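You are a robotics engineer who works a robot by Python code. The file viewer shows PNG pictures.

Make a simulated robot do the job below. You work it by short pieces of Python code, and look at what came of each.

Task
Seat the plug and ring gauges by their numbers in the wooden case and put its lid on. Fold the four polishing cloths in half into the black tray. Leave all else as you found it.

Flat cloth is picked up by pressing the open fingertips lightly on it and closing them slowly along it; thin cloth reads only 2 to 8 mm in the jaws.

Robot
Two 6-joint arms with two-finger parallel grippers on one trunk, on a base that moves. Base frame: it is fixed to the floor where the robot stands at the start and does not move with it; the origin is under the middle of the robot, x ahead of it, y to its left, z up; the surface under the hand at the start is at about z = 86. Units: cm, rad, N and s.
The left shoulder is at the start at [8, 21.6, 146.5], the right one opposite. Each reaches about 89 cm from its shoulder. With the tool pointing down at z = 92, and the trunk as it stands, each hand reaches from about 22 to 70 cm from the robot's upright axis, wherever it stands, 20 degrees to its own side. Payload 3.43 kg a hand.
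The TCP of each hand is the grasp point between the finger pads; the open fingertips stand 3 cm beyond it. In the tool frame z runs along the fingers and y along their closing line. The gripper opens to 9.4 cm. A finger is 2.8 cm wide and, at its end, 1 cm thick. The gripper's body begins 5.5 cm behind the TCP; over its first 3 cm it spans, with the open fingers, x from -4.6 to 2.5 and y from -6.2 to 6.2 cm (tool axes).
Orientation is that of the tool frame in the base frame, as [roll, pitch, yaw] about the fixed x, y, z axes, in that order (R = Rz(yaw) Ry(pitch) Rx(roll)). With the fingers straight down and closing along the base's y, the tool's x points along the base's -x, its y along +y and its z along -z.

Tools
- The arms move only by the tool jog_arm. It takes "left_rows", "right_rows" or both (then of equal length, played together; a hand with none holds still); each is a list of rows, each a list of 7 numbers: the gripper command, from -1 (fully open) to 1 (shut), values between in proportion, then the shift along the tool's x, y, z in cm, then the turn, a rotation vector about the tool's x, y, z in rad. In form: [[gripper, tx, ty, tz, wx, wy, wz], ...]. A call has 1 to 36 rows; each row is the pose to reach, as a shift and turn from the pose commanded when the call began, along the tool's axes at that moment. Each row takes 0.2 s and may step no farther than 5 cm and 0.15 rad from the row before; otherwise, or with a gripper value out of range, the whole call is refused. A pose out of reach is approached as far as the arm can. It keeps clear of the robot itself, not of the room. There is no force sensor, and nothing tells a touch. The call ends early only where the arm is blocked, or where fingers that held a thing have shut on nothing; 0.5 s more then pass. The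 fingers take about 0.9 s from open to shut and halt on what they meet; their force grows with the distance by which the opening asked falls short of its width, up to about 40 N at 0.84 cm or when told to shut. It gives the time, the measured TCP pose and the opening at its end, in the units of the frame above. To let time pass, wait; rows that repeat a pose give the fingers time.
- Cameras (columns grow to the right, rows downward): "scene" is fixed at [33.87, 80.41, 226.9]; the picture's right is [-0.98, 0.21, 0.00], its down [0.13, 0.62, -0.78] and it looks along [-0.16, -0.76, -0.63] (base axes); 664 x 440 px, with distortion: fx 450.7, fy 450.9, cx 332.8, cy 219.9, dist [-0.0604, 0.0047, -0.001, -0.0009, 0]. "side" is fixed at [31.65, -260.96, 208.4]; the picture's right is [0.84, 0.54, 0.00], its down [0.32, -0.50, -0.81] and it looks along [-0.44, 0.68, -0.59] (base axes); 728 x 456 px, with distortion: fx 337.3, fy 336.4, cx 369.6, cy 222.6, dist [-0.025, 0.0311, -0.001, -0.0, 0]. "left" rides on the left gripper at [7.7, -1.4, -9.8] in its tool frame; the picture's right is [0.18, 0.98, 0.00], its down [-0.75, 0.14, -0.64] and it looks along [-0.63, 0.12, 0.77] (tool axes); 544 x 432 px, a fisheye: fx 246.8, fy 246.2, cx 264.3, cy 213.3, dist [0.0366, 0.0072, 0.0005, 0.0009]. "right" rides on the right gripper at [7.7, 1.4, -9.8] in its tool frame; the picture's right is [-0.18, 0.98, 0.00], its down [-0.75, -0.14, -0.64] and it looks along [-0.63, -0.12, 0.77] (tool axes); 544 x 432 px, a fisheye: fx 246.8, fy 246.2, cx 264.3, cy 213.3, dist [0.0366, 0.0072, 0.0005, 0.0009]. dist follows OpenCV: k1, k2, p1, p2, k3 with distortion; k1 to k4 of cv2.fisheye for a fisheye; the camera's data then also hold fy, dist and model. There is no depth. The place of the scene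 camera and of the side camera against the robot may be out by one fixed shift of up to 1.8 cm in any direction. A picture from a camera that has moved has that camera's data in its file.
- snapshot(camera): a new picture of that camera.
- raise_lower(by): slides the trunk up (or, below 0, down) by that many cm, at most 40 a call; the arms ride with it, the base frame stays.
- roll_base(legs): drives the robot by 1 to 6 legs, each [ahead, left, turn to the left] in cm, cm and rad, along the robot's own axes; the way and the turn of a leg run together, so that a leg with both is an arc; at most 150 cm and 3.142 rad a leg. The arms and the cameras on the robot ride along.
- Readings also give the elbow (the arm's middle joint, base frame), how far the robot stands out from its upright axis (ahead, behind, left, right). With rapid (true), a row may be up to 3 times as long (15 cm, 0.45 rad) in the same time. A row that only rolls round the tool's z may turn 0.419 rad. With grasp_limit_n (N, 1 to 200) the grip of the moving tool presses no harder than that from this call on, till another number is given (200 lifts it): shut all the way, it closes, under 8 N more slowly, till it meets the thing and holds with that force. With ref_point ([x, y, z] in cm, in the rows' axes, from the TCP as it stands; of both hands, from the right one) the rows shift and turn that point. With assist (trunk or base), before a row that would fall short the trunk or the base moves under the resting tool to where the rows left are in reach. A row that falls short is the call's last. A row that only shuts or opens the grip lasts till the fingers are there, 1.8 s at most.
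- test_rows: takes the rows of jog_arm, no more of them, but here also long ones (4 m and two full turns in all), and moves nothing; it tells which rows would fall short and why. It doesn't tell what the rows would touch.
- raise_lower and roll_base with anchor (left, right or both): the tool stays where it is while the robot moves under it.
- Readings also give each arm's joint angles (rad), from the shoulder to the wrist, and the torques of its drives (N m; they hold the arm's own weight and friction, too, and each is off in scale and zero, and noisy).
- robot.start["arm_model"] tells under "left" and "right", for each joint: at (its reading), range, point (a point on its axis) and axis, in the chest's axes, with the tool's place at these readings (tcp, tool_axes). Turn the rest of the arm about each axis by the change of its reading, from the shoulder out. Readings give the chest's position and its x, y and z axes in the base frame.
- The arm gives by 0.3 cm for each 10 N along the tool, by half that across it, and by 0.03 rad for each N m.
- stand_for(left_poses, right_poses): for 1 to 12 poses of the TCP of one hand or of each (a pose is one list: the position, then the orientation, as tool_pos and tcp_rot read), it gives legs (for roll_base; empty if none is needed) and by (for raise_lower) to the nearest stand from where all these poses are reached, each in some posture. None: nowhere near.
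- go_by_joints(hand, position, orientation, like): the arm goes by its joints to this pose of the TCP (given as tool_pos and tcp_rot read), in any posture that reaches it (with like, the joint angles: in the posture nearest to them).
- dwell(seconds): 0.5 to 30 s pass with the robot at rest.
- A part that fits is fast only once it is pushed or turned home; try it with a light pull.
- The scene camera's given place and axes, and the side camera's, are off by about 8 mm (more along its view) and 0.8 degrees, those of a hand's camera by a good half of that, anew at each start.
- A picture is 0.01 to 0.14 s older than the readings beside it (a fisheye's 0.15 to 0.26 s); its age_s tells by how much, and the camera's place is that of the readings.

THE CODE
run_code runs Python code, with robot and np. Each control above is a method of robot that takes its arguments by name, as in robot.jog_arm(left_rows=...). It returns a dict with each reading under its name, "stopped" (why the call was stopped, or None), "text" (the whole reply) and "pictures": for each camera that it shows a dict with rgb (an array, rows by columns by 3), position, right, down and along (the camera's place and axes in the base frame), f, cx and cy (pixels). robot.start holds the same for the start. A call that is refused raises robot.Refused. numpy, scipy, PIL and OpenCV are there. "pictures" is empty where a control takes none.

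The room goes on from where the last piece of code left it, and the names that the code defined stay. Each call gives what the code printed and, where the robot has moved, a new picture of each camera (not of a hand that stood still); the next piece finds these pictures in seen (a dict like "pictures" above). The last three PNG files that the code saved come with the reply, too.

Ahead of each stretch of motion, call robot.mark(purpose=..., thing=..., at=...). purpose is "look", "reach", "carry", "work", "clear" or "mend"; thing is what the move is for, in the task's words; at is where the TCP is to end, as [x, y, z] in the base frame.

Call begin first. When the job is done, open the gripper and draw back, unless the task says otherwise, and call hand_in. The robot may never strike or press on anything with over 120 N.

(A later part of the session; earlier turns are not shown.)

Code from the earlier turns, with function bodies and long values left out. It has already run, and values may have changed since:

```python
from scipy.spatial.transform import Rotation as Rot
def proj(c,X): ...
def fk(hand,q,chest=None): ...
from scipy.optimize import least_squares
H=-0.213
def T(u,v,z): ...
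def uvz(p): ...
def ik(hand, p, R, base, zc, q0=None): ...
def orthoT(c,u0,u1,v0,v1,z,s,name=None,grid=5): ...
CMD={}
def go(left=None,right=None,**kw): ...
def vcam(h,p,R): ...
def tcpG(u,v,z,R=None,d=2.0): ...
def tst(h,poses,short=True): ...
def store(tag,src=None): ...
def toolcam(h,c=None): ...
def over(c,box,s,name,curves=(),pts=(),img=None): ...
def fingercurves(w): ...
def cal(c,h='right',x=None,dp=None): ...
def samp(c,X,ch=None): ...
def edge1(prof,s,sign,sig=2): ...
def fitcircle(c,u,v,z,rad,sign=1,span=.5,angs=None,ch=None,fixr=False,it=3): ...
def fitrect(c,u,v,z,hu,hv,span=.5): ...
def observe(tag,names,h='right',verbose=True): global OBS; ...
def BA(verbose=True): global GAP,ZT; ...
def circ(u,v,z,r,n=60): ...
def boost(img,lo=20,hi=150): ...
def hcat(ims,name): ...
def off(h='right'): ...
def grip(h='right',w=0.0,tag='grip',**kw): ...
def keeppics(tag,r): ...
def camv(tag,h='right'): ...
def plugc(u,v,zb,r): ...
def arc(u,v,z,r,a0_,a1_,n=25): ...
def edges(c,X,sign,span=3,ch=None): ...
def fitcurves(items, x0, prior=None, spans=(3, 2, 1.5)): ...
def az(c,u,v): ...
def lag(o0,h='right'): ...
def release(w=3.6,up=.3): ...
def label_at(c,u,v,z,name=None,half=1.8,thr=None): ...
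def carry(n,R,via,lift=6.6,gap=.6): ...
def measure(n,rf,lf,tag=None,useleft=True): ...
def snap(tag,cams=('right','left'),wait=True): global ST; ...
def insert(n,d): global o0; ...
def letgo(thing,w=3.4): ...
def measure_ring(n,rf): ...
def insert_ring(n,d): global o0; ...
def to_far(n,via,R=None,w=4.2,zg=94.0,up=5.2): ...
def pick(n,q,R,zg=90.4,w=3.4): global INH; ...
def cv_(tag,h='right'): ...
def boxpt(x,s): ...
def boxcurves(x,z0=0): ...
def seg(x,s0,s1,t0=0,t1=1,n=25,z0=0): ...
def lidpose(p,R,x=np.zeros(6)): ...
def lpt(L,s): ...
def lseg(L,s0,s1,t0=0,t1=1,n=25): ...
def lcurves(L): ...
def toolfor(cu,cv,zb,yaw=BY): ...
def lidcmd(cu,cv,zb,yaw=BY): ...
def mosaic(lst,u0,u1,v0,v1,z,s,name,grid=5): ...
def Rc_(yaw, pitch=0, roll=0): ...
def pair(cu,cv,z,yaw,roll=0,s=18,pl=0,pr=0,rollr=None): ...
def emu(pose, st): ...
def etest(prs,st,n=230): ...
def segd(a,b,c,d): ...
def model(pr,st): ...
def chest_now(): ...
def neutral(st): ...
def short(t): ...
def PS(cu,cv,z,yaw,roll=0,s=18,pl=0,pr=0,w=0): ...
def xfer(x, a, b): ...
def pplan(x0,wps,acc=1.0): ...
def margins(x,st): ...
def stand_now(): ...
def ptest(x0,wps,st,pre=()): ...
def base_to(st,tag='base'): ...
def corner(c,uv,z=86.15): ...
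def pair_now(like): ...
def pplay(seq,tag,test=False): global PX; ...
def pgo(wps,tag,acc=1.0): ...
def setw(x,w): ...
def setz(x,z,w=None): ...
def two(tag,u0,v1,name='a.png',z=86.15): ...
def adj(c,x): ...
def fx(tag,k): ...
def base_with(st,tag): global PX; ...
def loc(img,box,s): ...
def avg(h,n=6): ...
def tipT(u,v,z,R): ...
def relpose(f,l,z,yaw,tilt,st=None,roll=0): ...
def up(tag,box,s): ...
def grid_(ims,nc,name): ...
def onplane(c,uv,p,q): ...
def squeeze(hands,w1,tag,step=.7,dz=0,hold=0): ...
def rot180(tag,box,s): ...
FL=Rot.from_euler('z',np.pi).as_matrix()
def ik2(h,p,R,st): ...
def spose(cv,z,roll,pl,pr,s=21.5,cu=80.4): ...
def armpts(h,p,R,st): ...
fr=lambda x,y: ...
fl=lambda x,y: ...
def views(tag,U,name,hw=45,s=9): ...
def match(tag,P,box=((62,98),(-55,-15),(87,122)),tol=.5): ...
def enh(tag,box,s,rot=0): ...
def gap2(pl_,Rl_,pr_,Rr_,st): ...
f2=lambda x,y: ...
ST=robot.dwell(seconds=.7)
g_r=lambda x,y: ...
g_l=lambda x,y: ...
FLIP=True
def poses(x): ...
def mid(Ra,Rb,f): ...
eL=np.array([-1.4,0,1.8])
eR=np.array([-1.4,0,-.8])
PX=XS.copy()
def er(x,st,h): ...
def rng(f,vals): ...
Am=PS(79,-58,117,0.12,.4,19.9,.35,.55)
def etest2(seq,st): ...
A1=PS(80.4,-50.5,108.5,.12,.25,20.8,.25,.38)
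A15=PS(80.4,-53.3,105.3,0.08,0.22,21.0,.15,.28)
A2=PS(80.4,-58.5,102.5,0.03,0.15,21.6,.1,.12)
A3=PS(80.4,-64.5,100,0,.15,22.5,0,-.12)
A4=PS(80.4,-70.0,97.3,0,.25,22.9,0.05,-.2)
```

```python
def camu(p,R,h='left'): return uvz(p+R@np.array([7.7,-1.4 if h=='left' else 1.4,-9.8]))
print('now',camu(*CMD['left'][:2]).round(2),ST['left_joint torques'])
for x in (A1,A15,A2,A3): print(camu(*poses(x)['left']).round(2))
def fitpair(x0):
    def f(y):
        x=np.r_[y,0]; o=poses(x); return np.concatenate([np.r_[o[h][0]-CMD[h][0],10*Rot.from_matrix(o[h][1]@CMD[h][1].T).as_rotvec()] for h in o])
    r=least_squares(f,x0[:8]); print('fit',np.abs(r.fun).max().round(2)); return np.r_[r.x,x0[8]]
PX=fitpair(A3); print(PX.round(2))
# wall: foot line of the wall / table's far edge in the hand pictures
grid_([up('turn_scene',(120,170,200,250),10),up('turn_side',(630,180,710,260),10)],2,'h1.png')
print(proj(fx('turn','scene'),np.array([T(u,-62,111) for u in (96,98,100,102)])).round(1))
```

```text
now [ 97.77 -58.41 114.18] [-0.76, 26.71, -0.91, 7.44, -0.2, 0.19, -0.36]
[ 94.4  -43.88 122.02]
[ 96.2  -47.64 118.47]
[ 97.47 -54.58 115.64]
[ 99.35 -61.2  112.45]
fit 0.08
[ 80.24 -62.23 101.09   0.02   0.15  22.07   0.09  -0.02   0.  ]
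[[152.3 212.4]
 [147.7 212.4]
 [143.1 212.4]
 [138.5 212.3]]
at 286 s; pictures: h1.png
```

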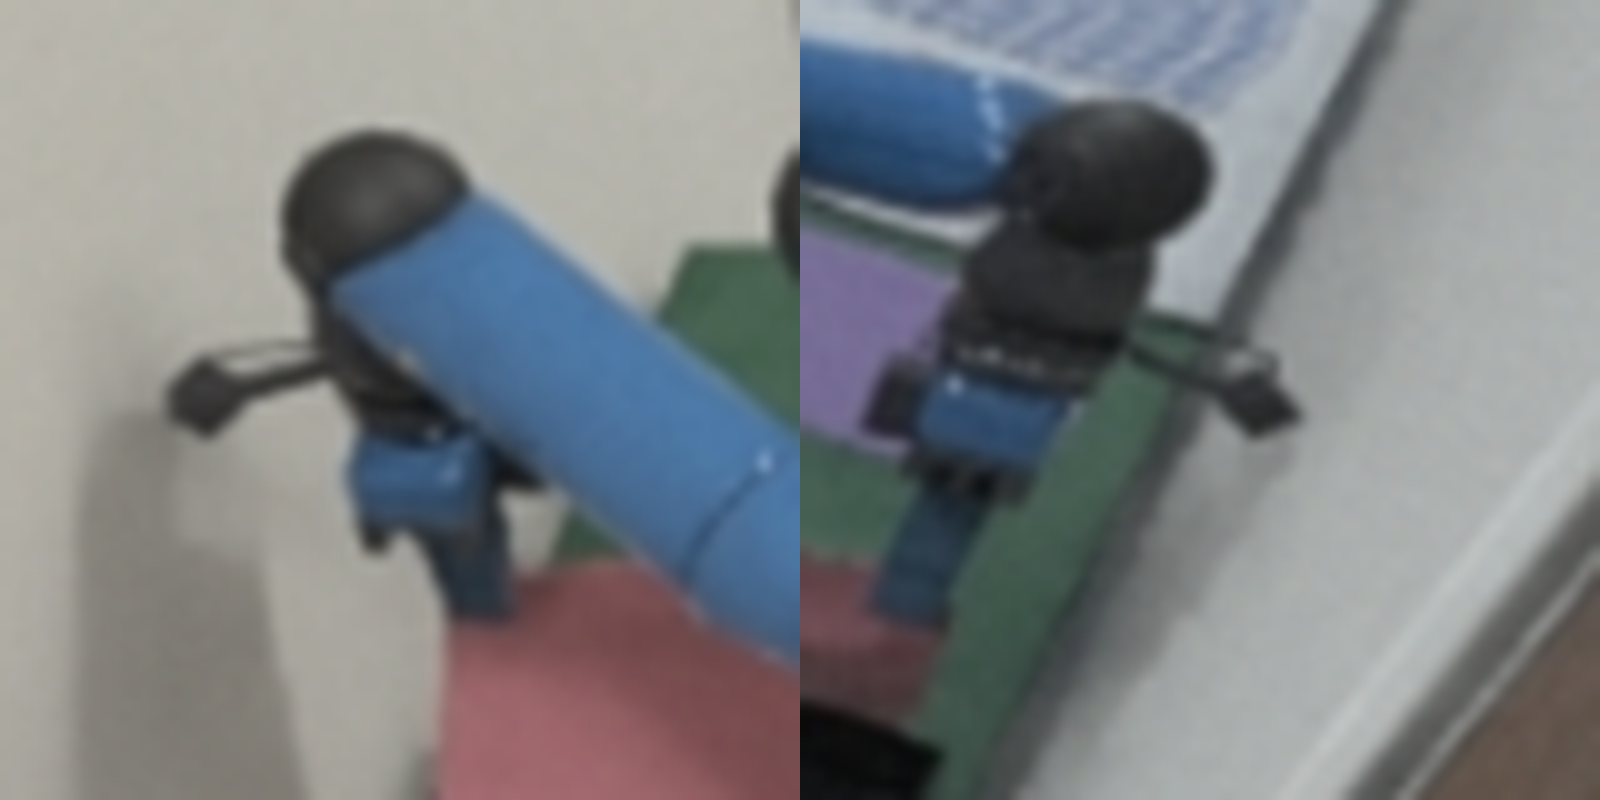

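```python
B0=PS(79.8,-63.3,100.7,0.01,.17,22.0,.24,-.05)
A4=PS(79.8,-70.5,98.0,0,.27,22.5,0.27,-.2)
for x in (B0,A4):
    o=poses(x); print(camu(*o['left']).round(1),round(np.linalg.norm(o['left'][0]+o['left'][1]@eL-o['right'][0]-o['right'][1]@eR),1))
robot.mark(purpose='work',thing='pink polishing cloth',at=list(map(float,poses(A4)['right'][0])))
ok=pgo([(B0,2,2.2),(A4,0,2.2)],'A4')
snap('turn',('right','left','scene','side')); views('turn',(80,-62,92),'h2.png'); two('turn',61,-45,'h1.png',z=86.45)
```

```text
[ 95.2 -59.4 114.5] 19.0
[ 95.1 -65.3 111.5] 18.9
left hand would fall short: row 7 (row 7: the arm would meet the other arm; short by 0.4 cm and 0.0 rad; the last pose is in reach with the trunk moved by -30.0 cm; with assist the robot looks for a place from which the rows are in reach)
scene origin (152, 200) scale 9
side origin (561, 199) scale 9
at 286 s; pictures: scene, side, h2.png, h1.png
```

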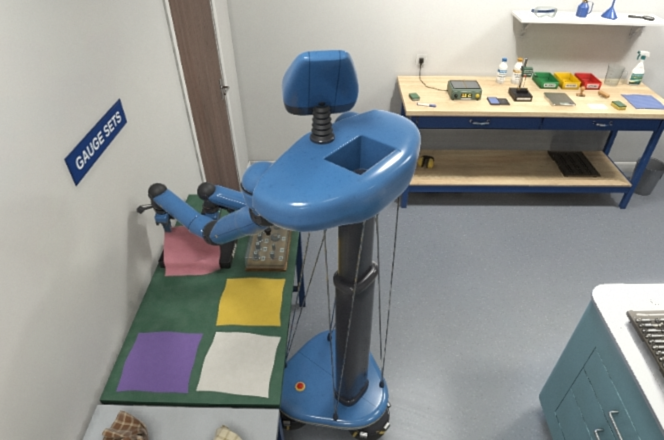

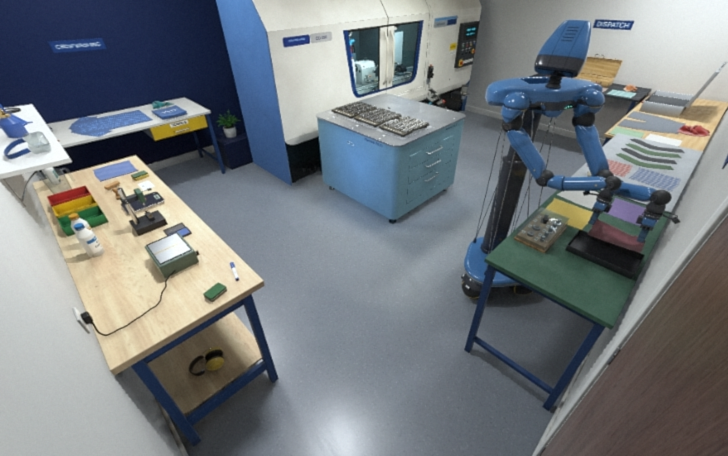

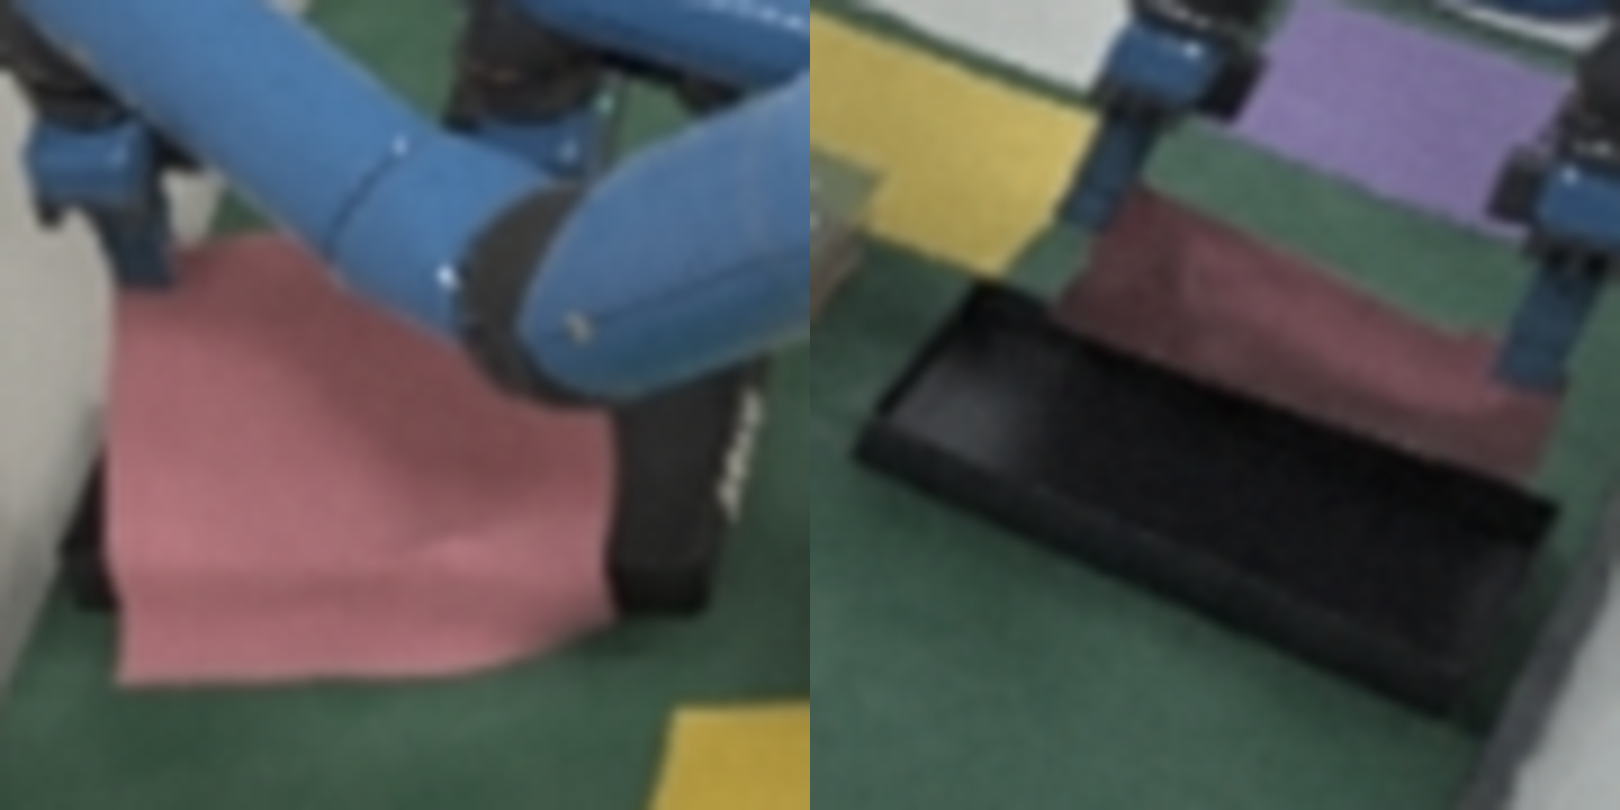

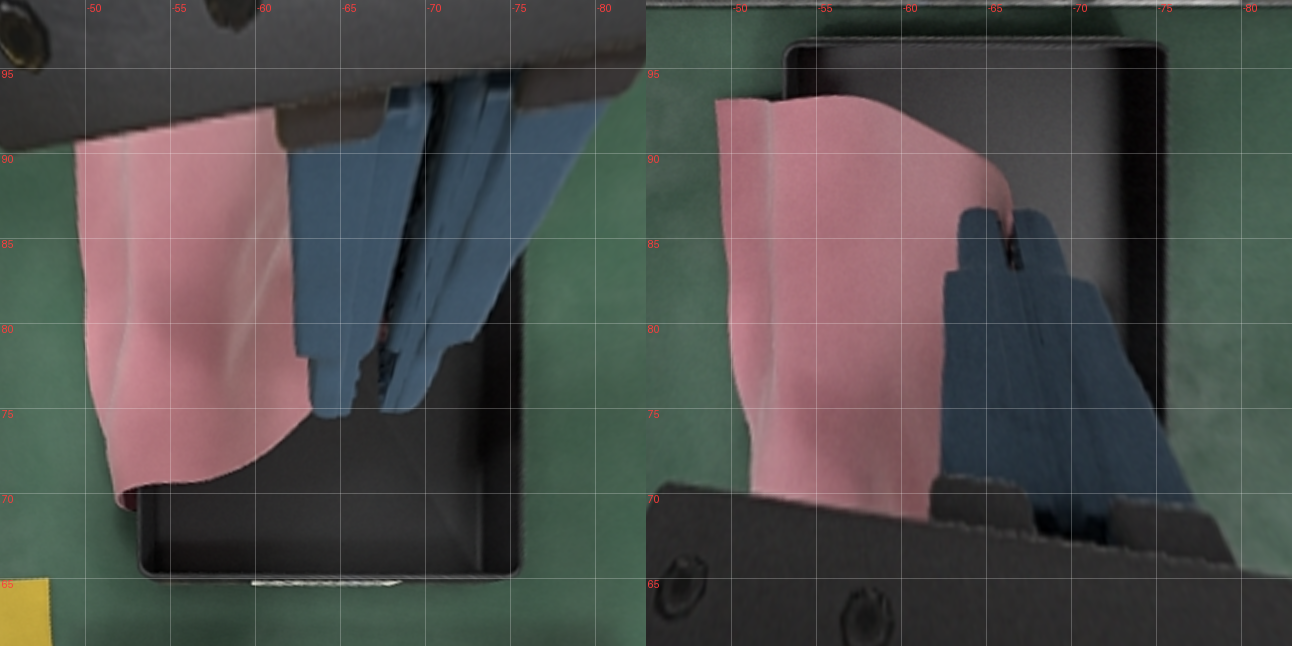

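```python
B0=PS(79.8,-63.3,100.7,0.01,.2,21.9,.22,0)
A4=PS(79.8,-70.8,98.3,0,.35,22.3,0.24,-.06)
A5=PS(79.8,-73,99,0,.4,22.3,0.24,-.04)
E1=PS(79.8,-65,93,0,.5,22.3,0.24,0); E2=PS(79.8,-59.8,88,0,.65,22.3,0.24,0.05)
for x in (B0,A4,E1,E2):
    o=poses(x); print(camu(*o['left']).round(1),round(np.linalg.norm(o['left'][0]+o['left'][1]@eL-o['right'][0]-o['right'][1]@eR),1),margins(x,stand_now())[-9:])
t=short(pplay(pplan(PX,[(B0,2,2.2),(A4,0,2.2),(A5,0,2),(E1,3,2),(E2,0,2)]),'',True)['text']); print(t)
if t=='ok':
    robot.mark(purpose='work',thing='pink polishing cloth',at=list(map(float,poses(A4)['right'][0])))
    ok=pgo([(B0,2,2.2),(A4,0,2.2)],'A4')
    snap('turn',('right','left','scene','side')); views('turn',(80,-62,92),'h2.png'); two('turn',61,-45,'h1.png',z=86.45)
```

```text
[ 95.4 -59.  114.3] 19.1  gap 10.3
[ 95.4 -64.6 111.2] 19.2 | gap 9.6
[ 95.4 -56.9 104.8] 19.5 | gap 8.6
[ 95.4 -50.1  98.5] 19.7 | gap 6.9
right : row 17, 18, 19 (row 17: the arm would meet the other arm; short by 1.2 cm and 0.017 rad; another posture of the arm reaches the last pose; wit
at 286 s; pictures: scene, side
```

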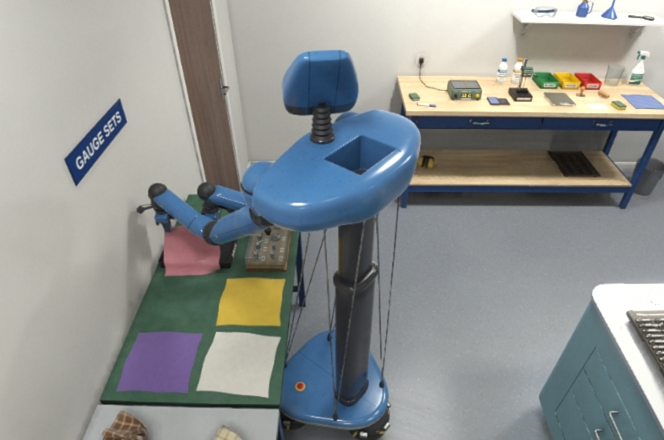

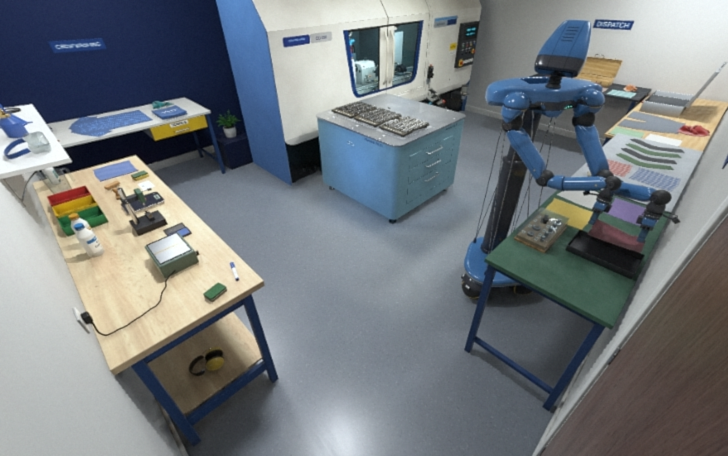

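```python
def PS(cu,cv,z,yaw,roll=0,s=18,pl=0,pr=0,w=0,dr=0): return np.array([cu,cv,z,yaw,roll,s,pl,pr,w,dr],float)
def poses(x):
    o=pair(x[0],x[1],x[2],x[3],x[4],x[5],x[6],x[7],x[4]+(x[9] if len(x)>9 else 0))
    if FLIP: o['left']=(o['left'][0],o['left'][1]@FL)
    return o
PX=np.r_[PX[:9],0]
def gapx(x,st):
    o=poses(x); b=T(st[0],st[1],0); Rb=Rot.from_euler('z',H+st[2]).as_matrix(); P_={}; E=[]
    for h in o:
        if h=='left' and not FLIP:
            q,e,_=ik(h,*o[h],(b[0],b[1],H+st[2]),st[3])
        else: e,q=er(x,st,h)
        E.append(round(e,1)); P_[h]=[Rb@p for p in fk(h,q)[0]]
    return E,round(min(segd(P_['left'][i],P_['left'][j],P_['right'][k],P_['right'][l]) for i,j in ((3,5),(5,7)) for k,l in ((3,5),(5,7))),1)
st=stand_now()
for s_ in (st,(st[0],st[1],st[2],136)):
  for ro,dr,pl_,pr_ in ((.65,0,.24,.05),(.65,0,.24,.25),(.75,-.2,.22,.1),(.8,-.25,.22,.05),(.8,-.25,.22,.15),(.85,-.25,.22,.15),(.7,-.25,.22,.1)):
    x=PS(79.8,-59.8,88,0,ro,22.1,pl_,pr_,0,dr); print(s_[3],ro,dr,pl_,pr_,gapx(x,s_),er(x,s_,'left')[1][6].round(2))
```

```text
141.02 0.65 0 0.24 0.05 ([0.0, 0.0], np.float64(6.8)) -2.77
141.02 0.65 0 0.24 0.25 ([0.0, 0.0], np.float64(9.2)) -2.77
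141.02 0.75 -0.2 0.22 0.1 ([0.0, 0.0], np.float64(10.3)) -2.86
141.02 0.8 -0.25 0.22 0.05 ([0.0, 0.0], np.float64(10.4)) -2.9
141.02 0.8 -0.25 0.22 0.15 ([0.0, 0.0], np.float64(11.3)) -2.9
141.02 0.85 -0.25 0.22 0.15 ([0.0, 0.0], np.float64(10.8)) -2.95
141.02 0.7 -0.25 0.22 0.1 ([0.0, 0.0], np.float64(11.7)) -2.82
136 0.65 0 0.24 0.05 ([0.0, 0.0], np.float64(6.9)) -2.69
136 0.65 0 0.24 0.25 ([0.0, 0.0], np.float64(9.0)) -2.69
136 0.75 -0.2 0.22 0.1 ([0.0, 0.0], np.float64(10.8)) -2.75
136 0.8 -0.25 0.22 0.05 ([0.0, 0.0], np.float64(11.1)) -2.78
136 0.8 -0.25 0.22 0.15 ([0.0, 0.0], np.float64(11.9)) -2.78
136 0.85 -0.25 0.22 0.15 ([0.0, 0.0], np.float64(11.4)) -2.82
136 0.7 -0.25 0.22 0.1 ([0.0, 0.0], np.float64(12.3)) -2.72
at 286 s; pictures: none, as the robot has not moved
```

```python
B0=PS(79.8,-63.3,100.7,0.01,.22,21.9,.22,0,0,-.05)
A4=PS(79.8,-70.8,98.3,0,.4,22.3,0.24,-.1,0,-.15)
A5=PS(79.8,-73,99,0,.45,22.3,0.24,-.1,0,-.18)
E1=PS(79.8,-65,93,0,.6,22.3,0.24,-.03,0,-.22); E2=PS(79.8,-59.8,88,0,.78,22.2,0.22,0.05,0,-.25)
t=short(pplay(pplan(PX,[(B0,2,2.2),(A4,0,2.2),(A5,0,2),(E1,3,2),(E2,0,2)]),'',True)['text']); print(t)
if t=='ok':
    robot.mark(purpose='work',thing='pink polishing cloth',at=list(map(float,poses(A4)['right'][0])))
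    ok=pgo([(B0,2,2.2),(A4,0,2.2)],'A4')
    snap('turn',('right','left','scene','side')); views('turn',(80,-62,92),'h2.png'); two('turn',61,-45,'h1.png',z=86.45)
```

```text
ok
A4 left at [ 90.37 -69.59 100.71] meas-cmd [ 0.14  0.08 -0.27] rot [0.007 0.009 0.006] w 0.2 rows 7 t 288.2 zc 141.02
A4 right at [ 68.98 -70.04 101.13] meas-cmd [ 0.04  0.02 -0.06] rot [-0.     0.001 -0.002] w 0.67 rows 7 t 288.2 zc 141.02
scene origin (152, 200) scale 9
side origin (561, 199) scale 9
at 289 s; pictures: scene, right, left, side, h2.png, h1.png
```

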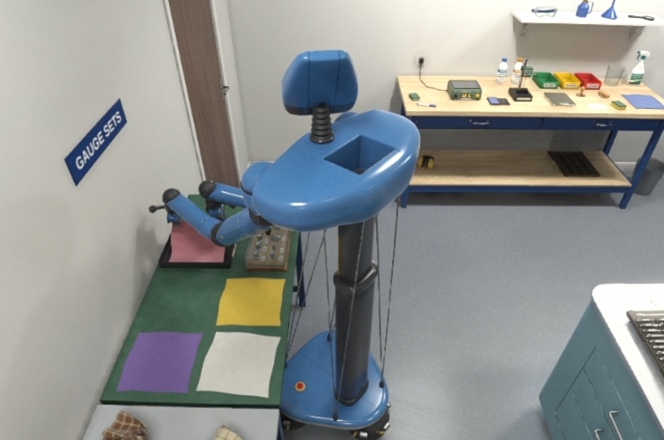

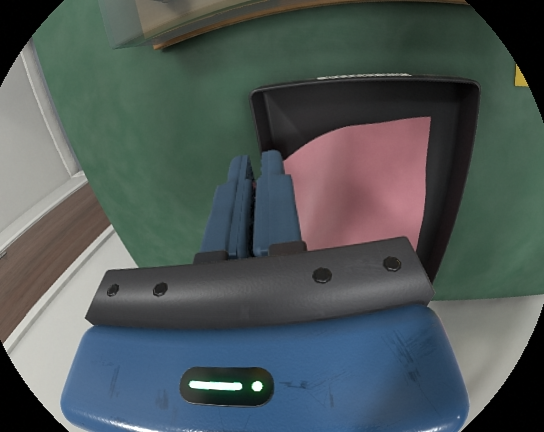

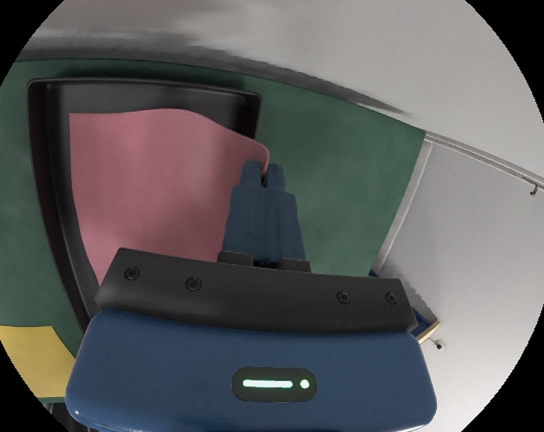

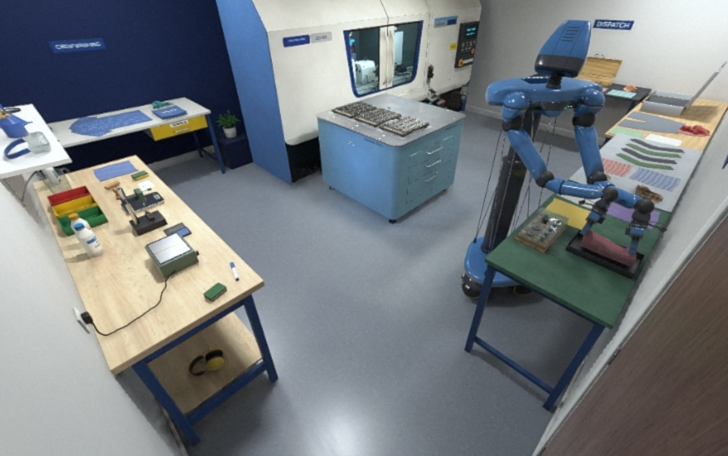

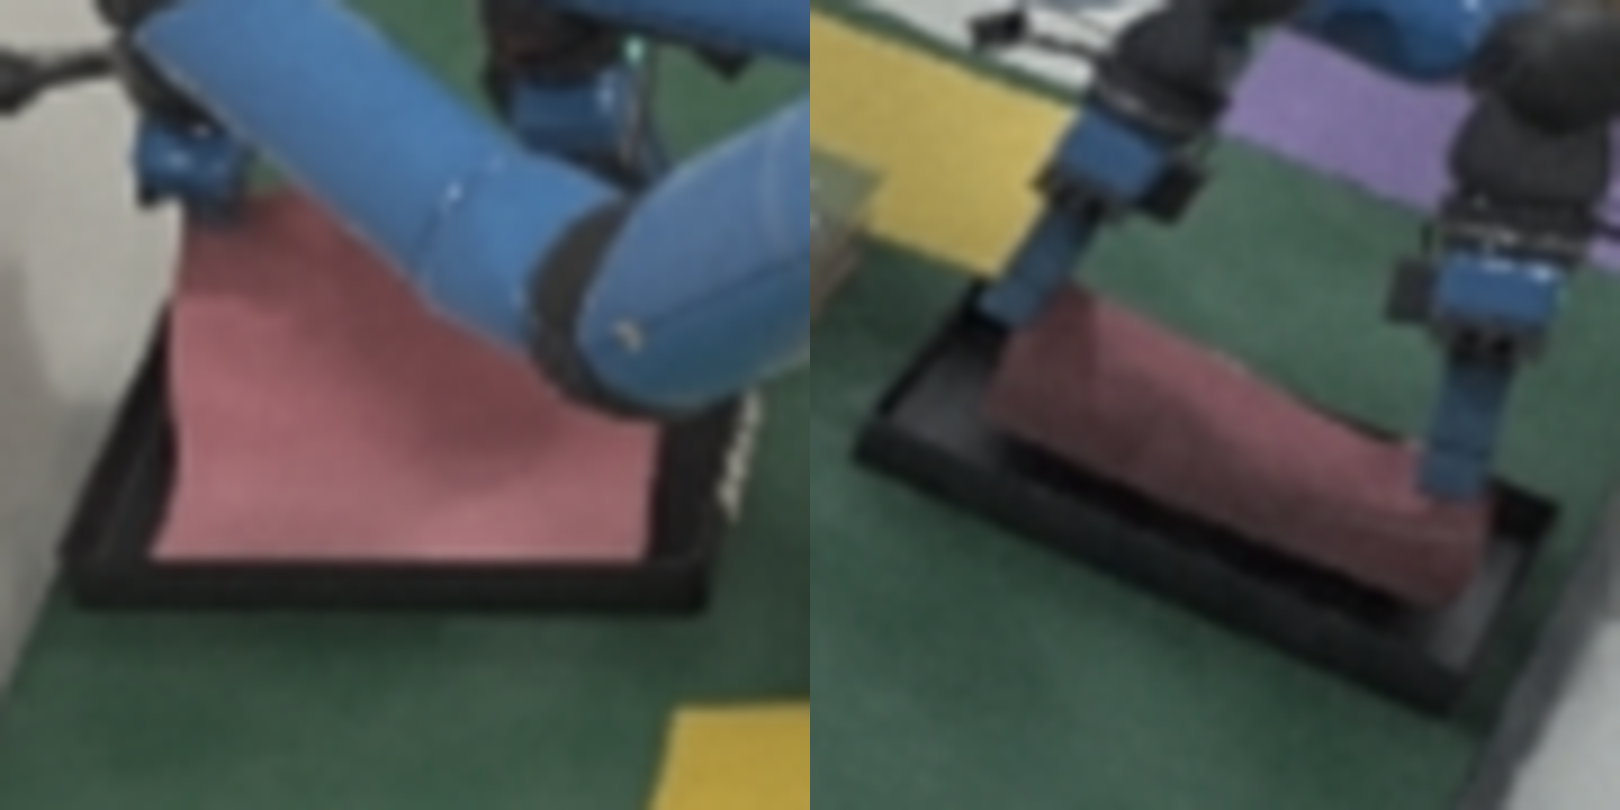

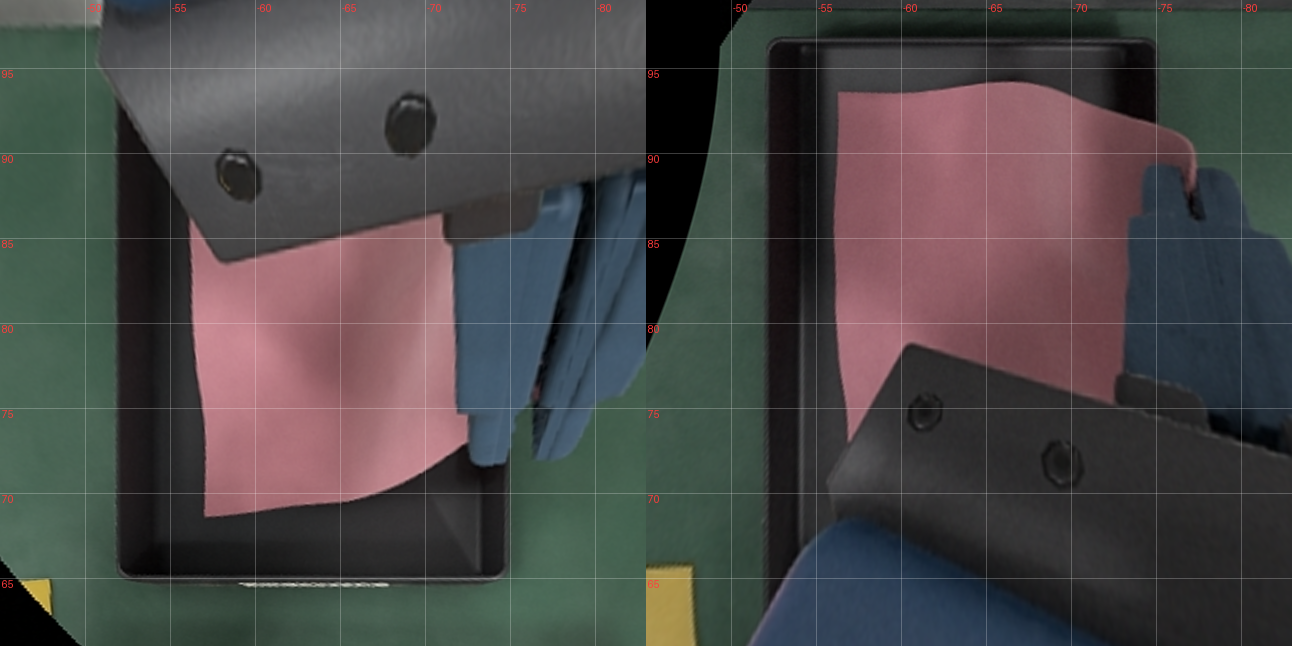

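```python
print(off('left') if callable(off) else '')
F0=PS(80.1,-70.3,95.4,0.02,.45,22.3,0.25,-.08,0,-.18)
E1=PS(80.4,-65,92.8,0.025,.62,22.3,0.26,-.02,0,-.22); E2=PS(80.6,-59.9,88.3,0.03,.76,22.2,0.26,0.06,0,-.24)
print([camu(*poses(x)['left']).round(1) for x in (F0,E1,E2)],[gapx(x,stand_now()) for x in (F0,E1,E2)])
robot.mark(purpose='work',thing='pink polishing cloth',at=list(map(float,poses(E2)['right'][0])))
ok=pgo([(F0,1.5,2),(E1,4,2),(E2,0,1.6)],'E2')
snap('fold',('right','left','scene','side')); views('fold',(80,-62,88),'h2.png'); two('fold',61,-45,'h1.png',z=86.55)
```

```text
[ 0.1491046   0.05632626 -0.26398456]
[array([ 95.4, -62.5, 107.7]), array([ 95.5, -55.1, 103.7]), array([ 95.5, -48.5,  97.7])] [([0.0, 0.0], np.float64(12.1)), ([0.0, 0.0], np.float64(12.0)), ([0.0, 0.0], np.float64(10.9))]
E2 left at [ 90.77 -57.48  90.17] meas-cmd [-0.09  0.11 -0.23] rot [0.009 0.009 0.   ] w 0.2 rows 11 t 291.4 zc 141.02
E2 right at [ 69.32 -58.75  90.82] meas-cmd [ 0.04 -0.   -0.08] rot [-0.007  0.002 -0.001] w 0.67 rows 11 t 291.4 zc 141.02
scene origin (154, 207) scale 9
side origin (558, 205) scale 9
at 292 s; pictures: scene, right, left, side, h2.png, h1.png
```

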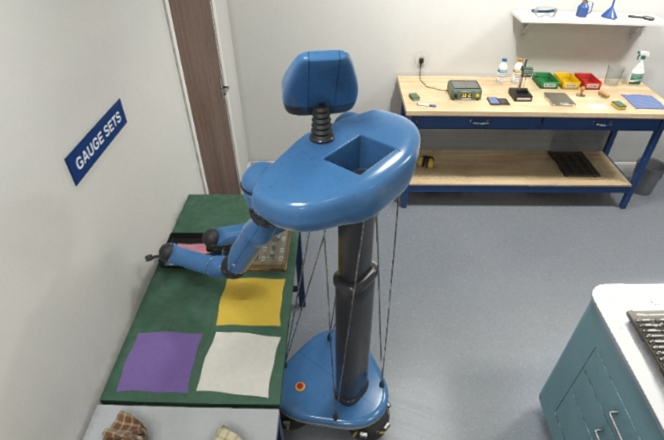

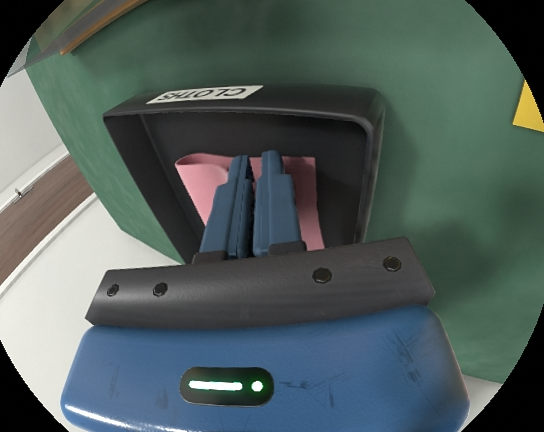

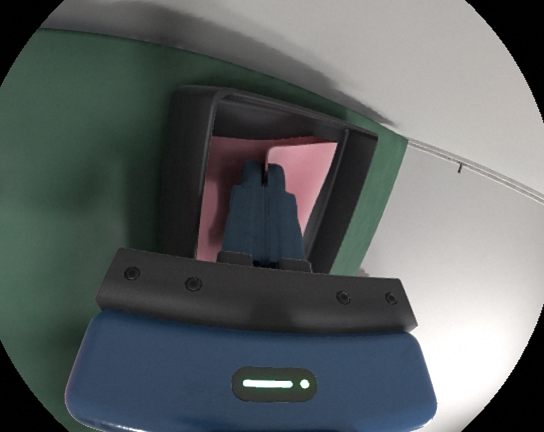

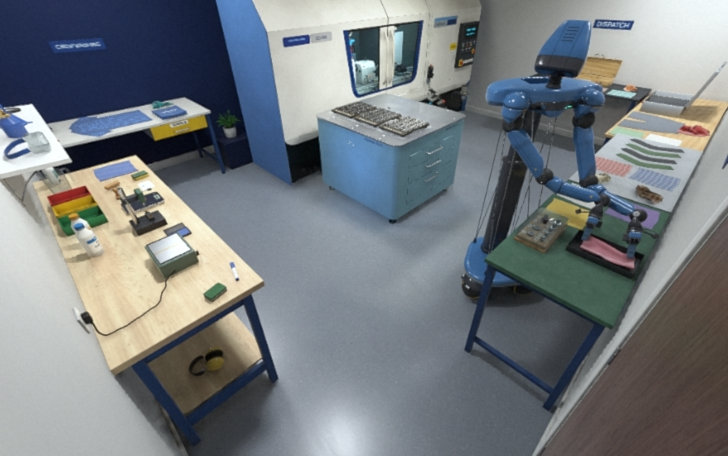

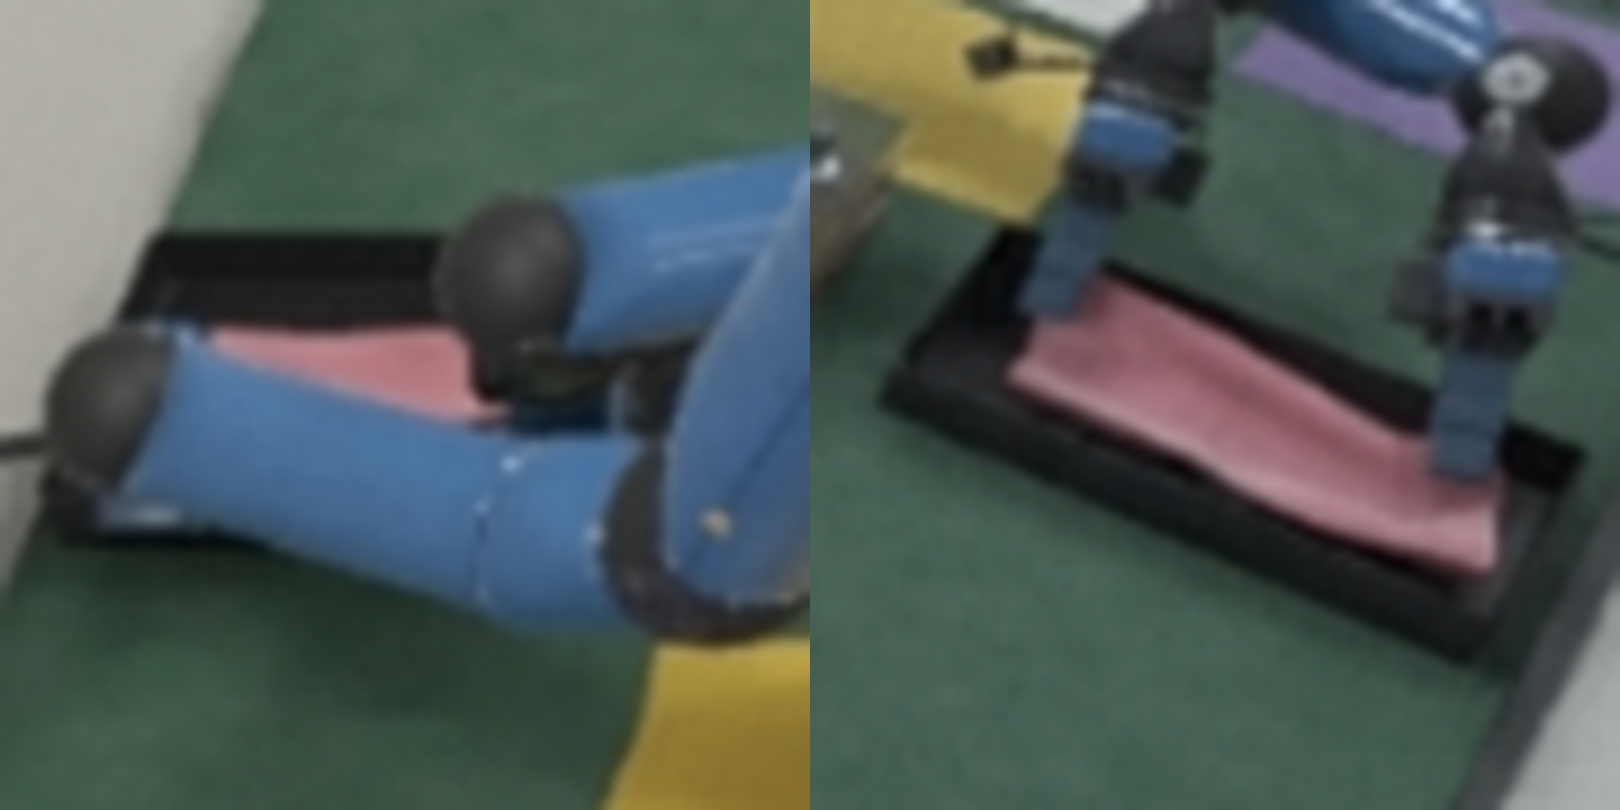

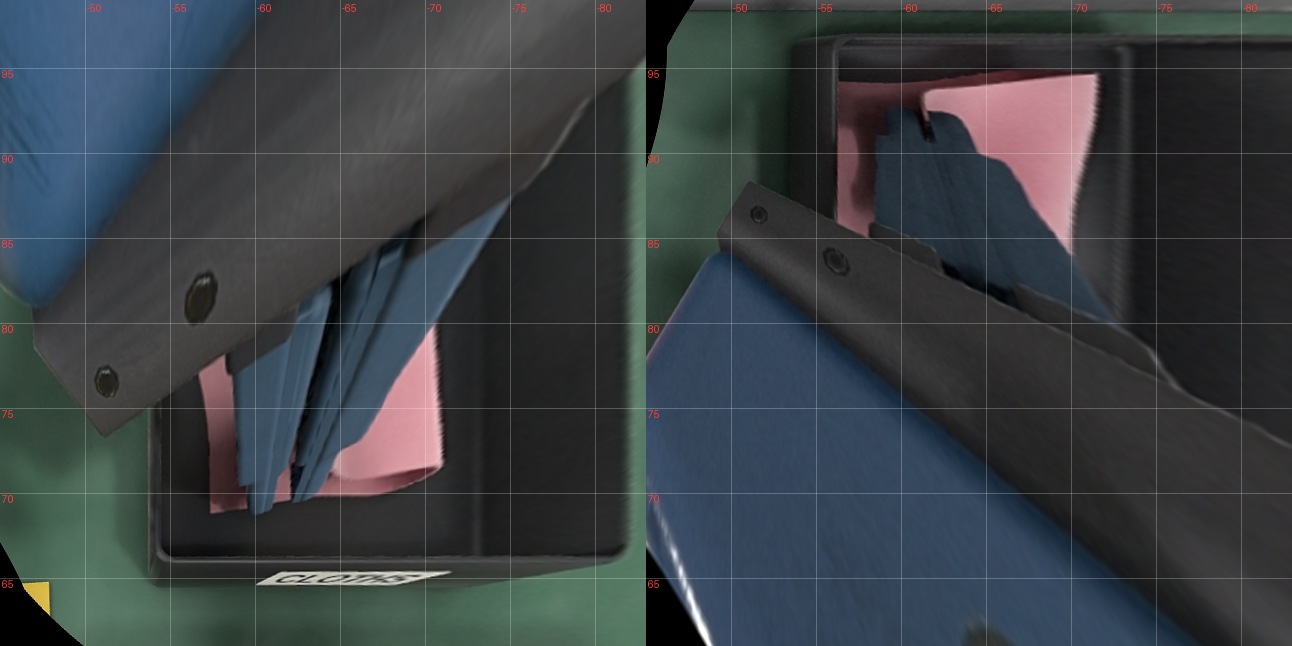

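```python
def setw(x,w):
    y=x.copy(); y[8]=w; return y
R1=PS(80.6,-59.6,88.4,0.03,.76,22.2,0.26,0.06,1.9,-.24)
R2=PS(80.4,-56.3,91.5,0.03,.72,22.4,0.26,0.08,2.6,-.24)
R3=PS(79,-55,99,0.15,.5,22.4,0.3,0.2,4,-.15)
robot.mark(purpose='clear',thing='pink polishing cloth',at=list(map(float,poses(R3)['right'][0])))
seq=[R1]*3+pplan(R1,[(R2,2,2),(R3,0,3.5)])
t=short(pplay(seq,'',True)['text']); print(t)
if t=='ok':
    pplay(seq,'rel')
    snap('pink2',('right','left','scene','side')); views('pink2',(80,-62,88),'h2.png'); two('pink2',61,-45,'h1.png',z=86.65)
```

```text
ok
rel left at [ 89.06 -52.01 101.33] meas-cmd [ 0.06  0.09 -0.19] rot [0.002 0.01  0.   ] w 3.91 rows 11 t 294.6 zc 141.02
rel right at [ 67.22 -55.77 101.63] meas-cmd [ 0.03 -0.   -0.13] rot [-0.     0.006  0.002] w 4.03 rows 11 t 294.6 zc 141.02
scene origin (154, 207) scale 9
side origin (558, 205) scale 9
at 295 s; pictures: scene, right, left, side, h2.png, h1.png
```

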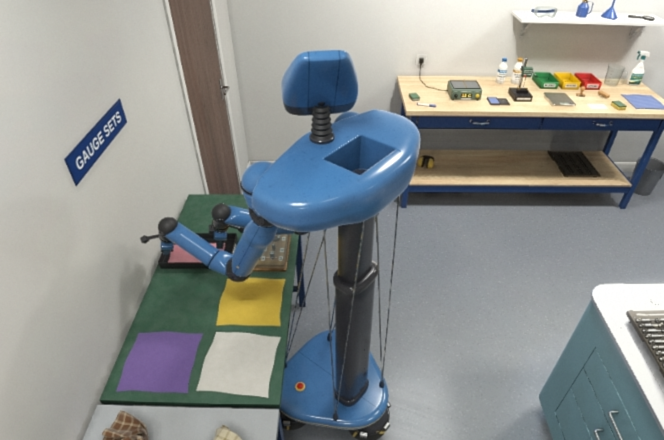

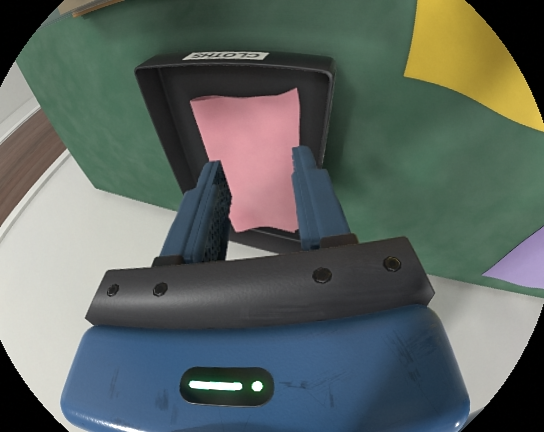

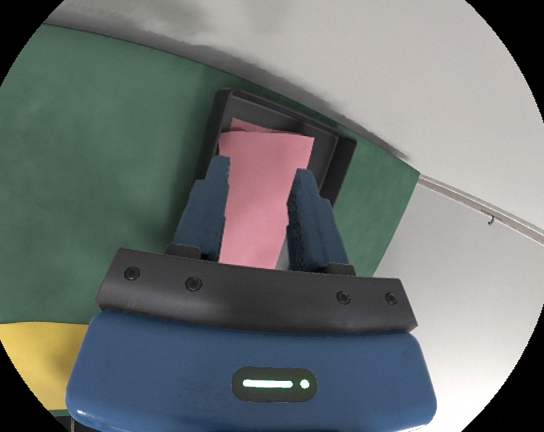

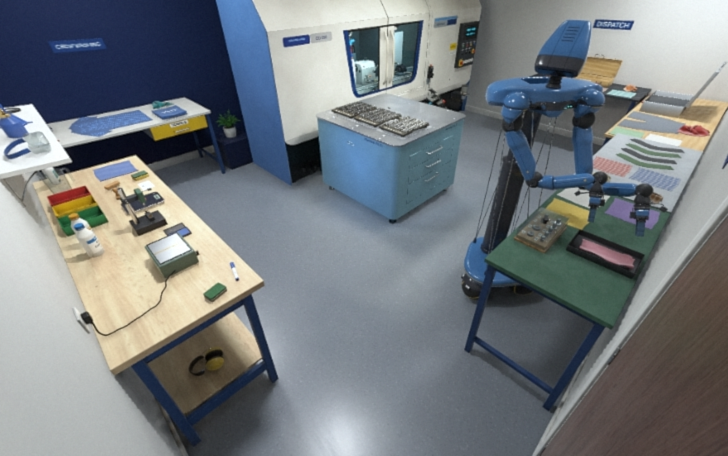

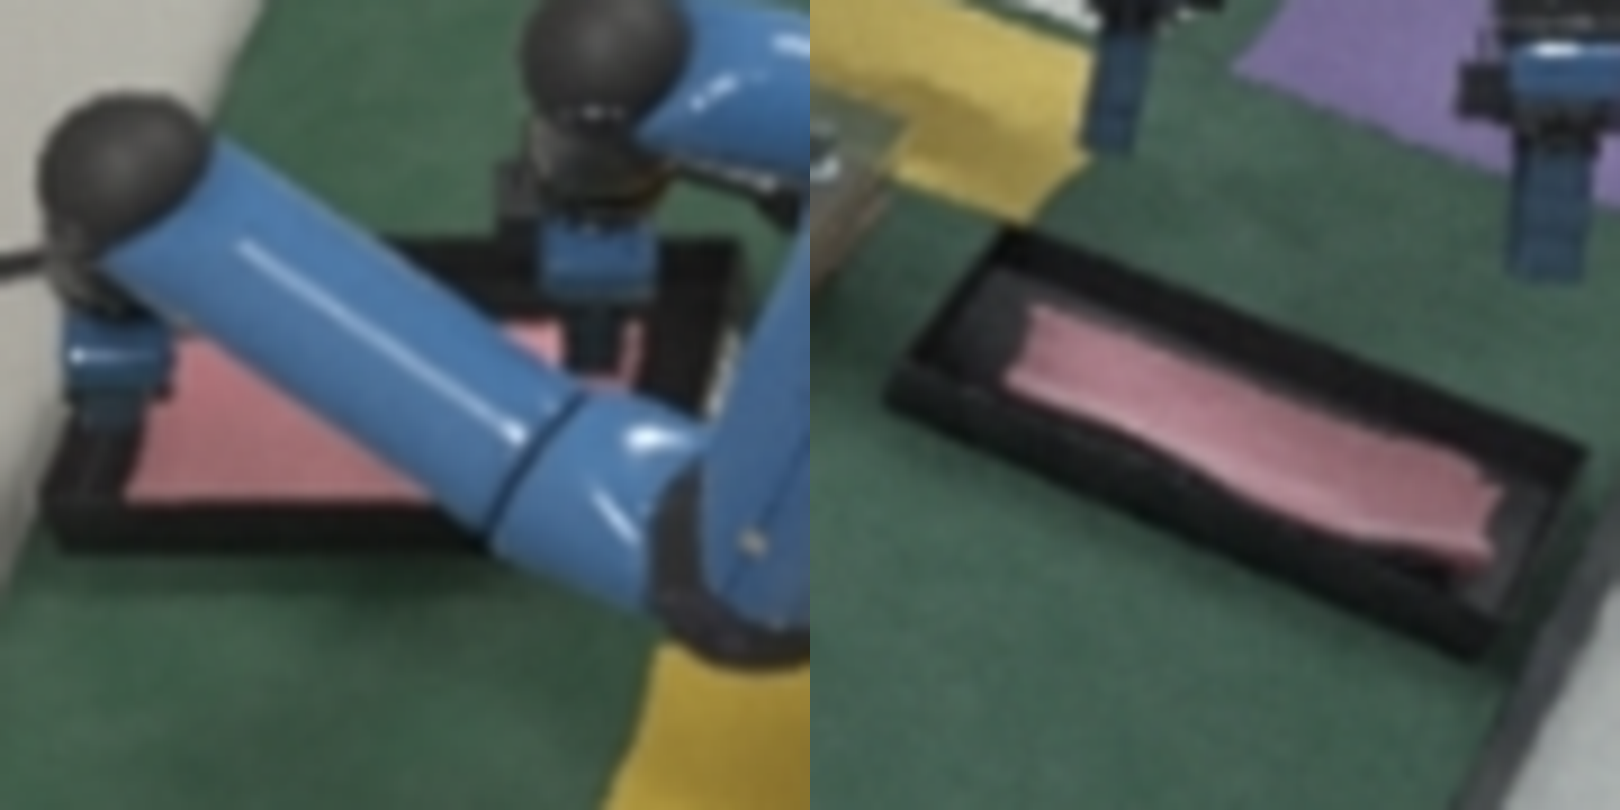

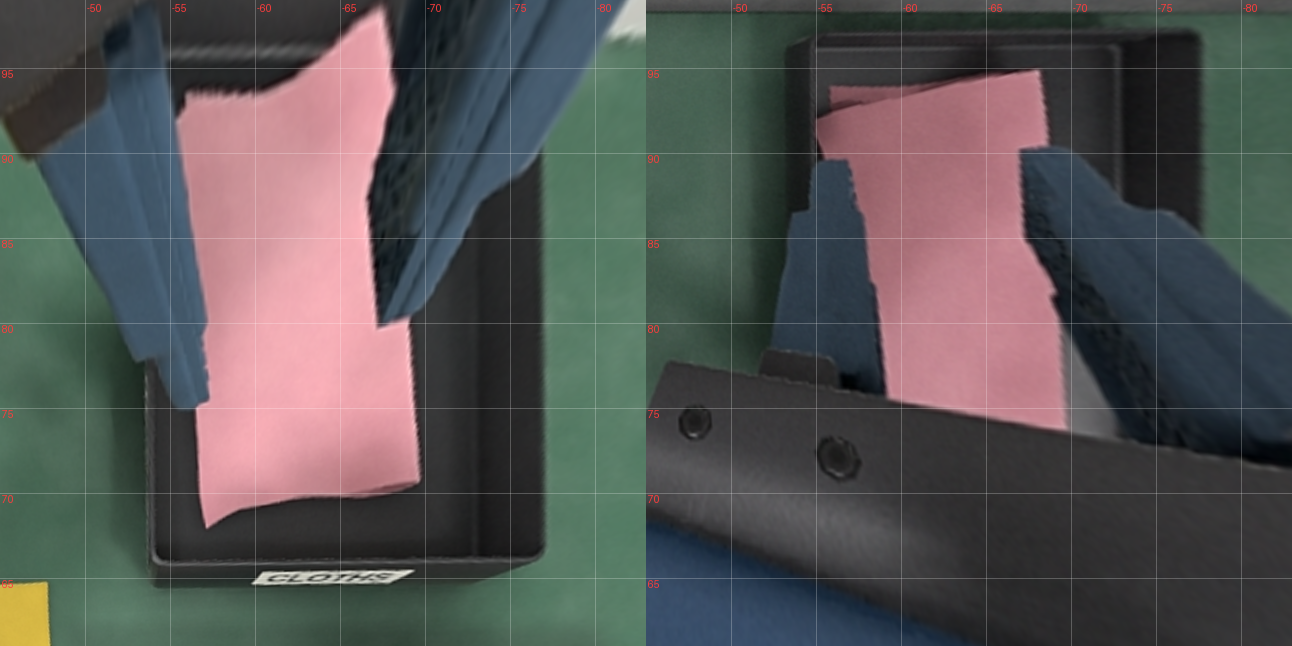

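```python
def er(x,st,h):
    o=poses(x)[h]; b=T(st[0],st[1],0); base=(b[0],b[1],H+st[2]); rel=x[3]-st[2]
    q0=np.array([0.1,.6,0,1.3,0,-1.5,max(rel-np.pi,-2.9)]) if h=='left' else np.array([-.5,.7,0,1.2,-.2,-1.7,-rel*.8])
    q,e,el=ik(h,o[0],o[1],base,st[3],q0); return e,q
for s_ in ((19.5,-34,.27,141),(19.5,-34,.27,137),(20,-34,.35,137),(20,-34,.35,139),(20,-34,.42,137)):
    x=PS(81.6,-6.3,85.9,np.pi/2,0,18.5); print(s_,gapx(x,s_),er(x,s_,'left')[1].round(2),er(x,s_,'right')[1].round(2))
for s_ in ((20,-38,-.66,137),(20,-36,-.66,137),(20,-34,-.66,137)):
  print(s_)
  for x in (PS(80.6,-77,99,0,.45,18.3,.12,.05,0,-.1),PS(80.6,-74,95.5,0,.5,18.3,.12,.05,0,-.12),PS(80.6,-66,92.5,0,.62,18.3,.12,.08,0,-.18),PS(80.6,-59.5,88.5,0,.78,18.3,.12,.12,0,-.22)):
    print('  ',x[1],gapx(x,s_),camu(*poses(x)['left'])[0].round(1),er(x,s_,'left')[1][[3,6]].round(2),er(x,s_,'right')[1][[3,5]].round(2))
orthoT(fx('pink2','scene'),34,100,-55,12,86.15,14,'h1.png')
```

```text
(19.5, -34, 0.27, 141) ([0.9, 0.4], np.float64(18.3)) [-0.04  0.99  0.    0.22 -0.   -1.2  -1.8 ] [-0.38  0.99  0.    0.22  0.   -1.2  -0.92]
(19.5, -34, 0.27, 137) ([0.0, 0.0], np.float64(18.1)) [-0.04  0.91  0.    0.51 -0.   -1.42 -1.8 ] [-0.38  0.87  0.    0.6   0.   -1.47 -0.92]
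(20, -34, 0.35, 137) ([0.4, 0.0], np.float64(18.1)) [-0.13  1.06  0.    0.22 -0.   -1.27 -1.79] [-0.31  0.74  0.    0.84  0.   -1.58 -0.91]
(20, -34, 0.35, 139) ([1.1, 0.0], np.float64(18.1)) [-0.13  1.03  0.    0.22 -0.   -1.23 -1.79] [-0.31  0.75  0.    0.75  0.   -1.51 -0.91]
(20, -34, 0.42, 137) ([1.6, 0.0], np.float64(18.1)) [-0.2   1.06  0.    0.22 -0.   -1.25 -1.79] [-0.23  0.67  0.    0.97  0.   -1.64 -0.92]
(20, -38, -0.66, 137)
   -77.0 ([0.0, 0.0], np.float64(12.6)) 95.9 [ 0.86 -2.4 ] [ 1.22 -1.83]
   -74.0 ([0.0, 0.0], np.float64(12.4)) 95.9 [ 0.97 -2.46] [ 1.18 -1.76]
   -66.0 ([0.0, 0.0], np.float64(12.1)) 95.9 [ 1.22 -2.59] [ 1.14 -1.72]
   -59.5 ([0.0, 0.0], np.float64(10.4)) 95.9 [ 1.24 -2.81] [ 0.95 -1.61]
(20, -36, -0.66, 137)
   -77.0 ([0.0, 0.0], np.float64(12.8)) 95.9 [ 0.72 -2.4 ] [ 1.2  -1.81]
   -74.0 ([0.0, 0.0], np.float64(12.6)) 95.9 [ 0.86 -2.45] [ 1.16 -1.75]
   -66.0 ([0.0, 0.0], np.float64(12.5)) 95.9 [ 1.16 -2.57] [ 1.15 -1.71]
   -59.5 ([0.0, 0.0], np.float64(11.0)) 95.9 [ 1.2  -2.79] [ 0.98 -1.6 ]
(20, -34, -0.66, 137)
   -77.0 ([0.0, 0.0], np.float64(13.0)) 95.9 [ 0.54 -2.4 ] [ 1.17 -1.79]
   -74.0 ([0.0, 0.0], np.float64(12.8)) 95.9 [ 0.74 -2.44] [ 1.14 -1.73]
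   -66.0 ([0.0, 0.0], np.float64(12.8)) 95.9 [ 1.1  -2.56] [ 1.15 -1.69]
   -59.5 ([0.0, 0.0], np.float64(11.4)) 95.9 [ 1.16 -2.77] [ 1.01 -1.59]
at 295 s; pictures: h1.png
```

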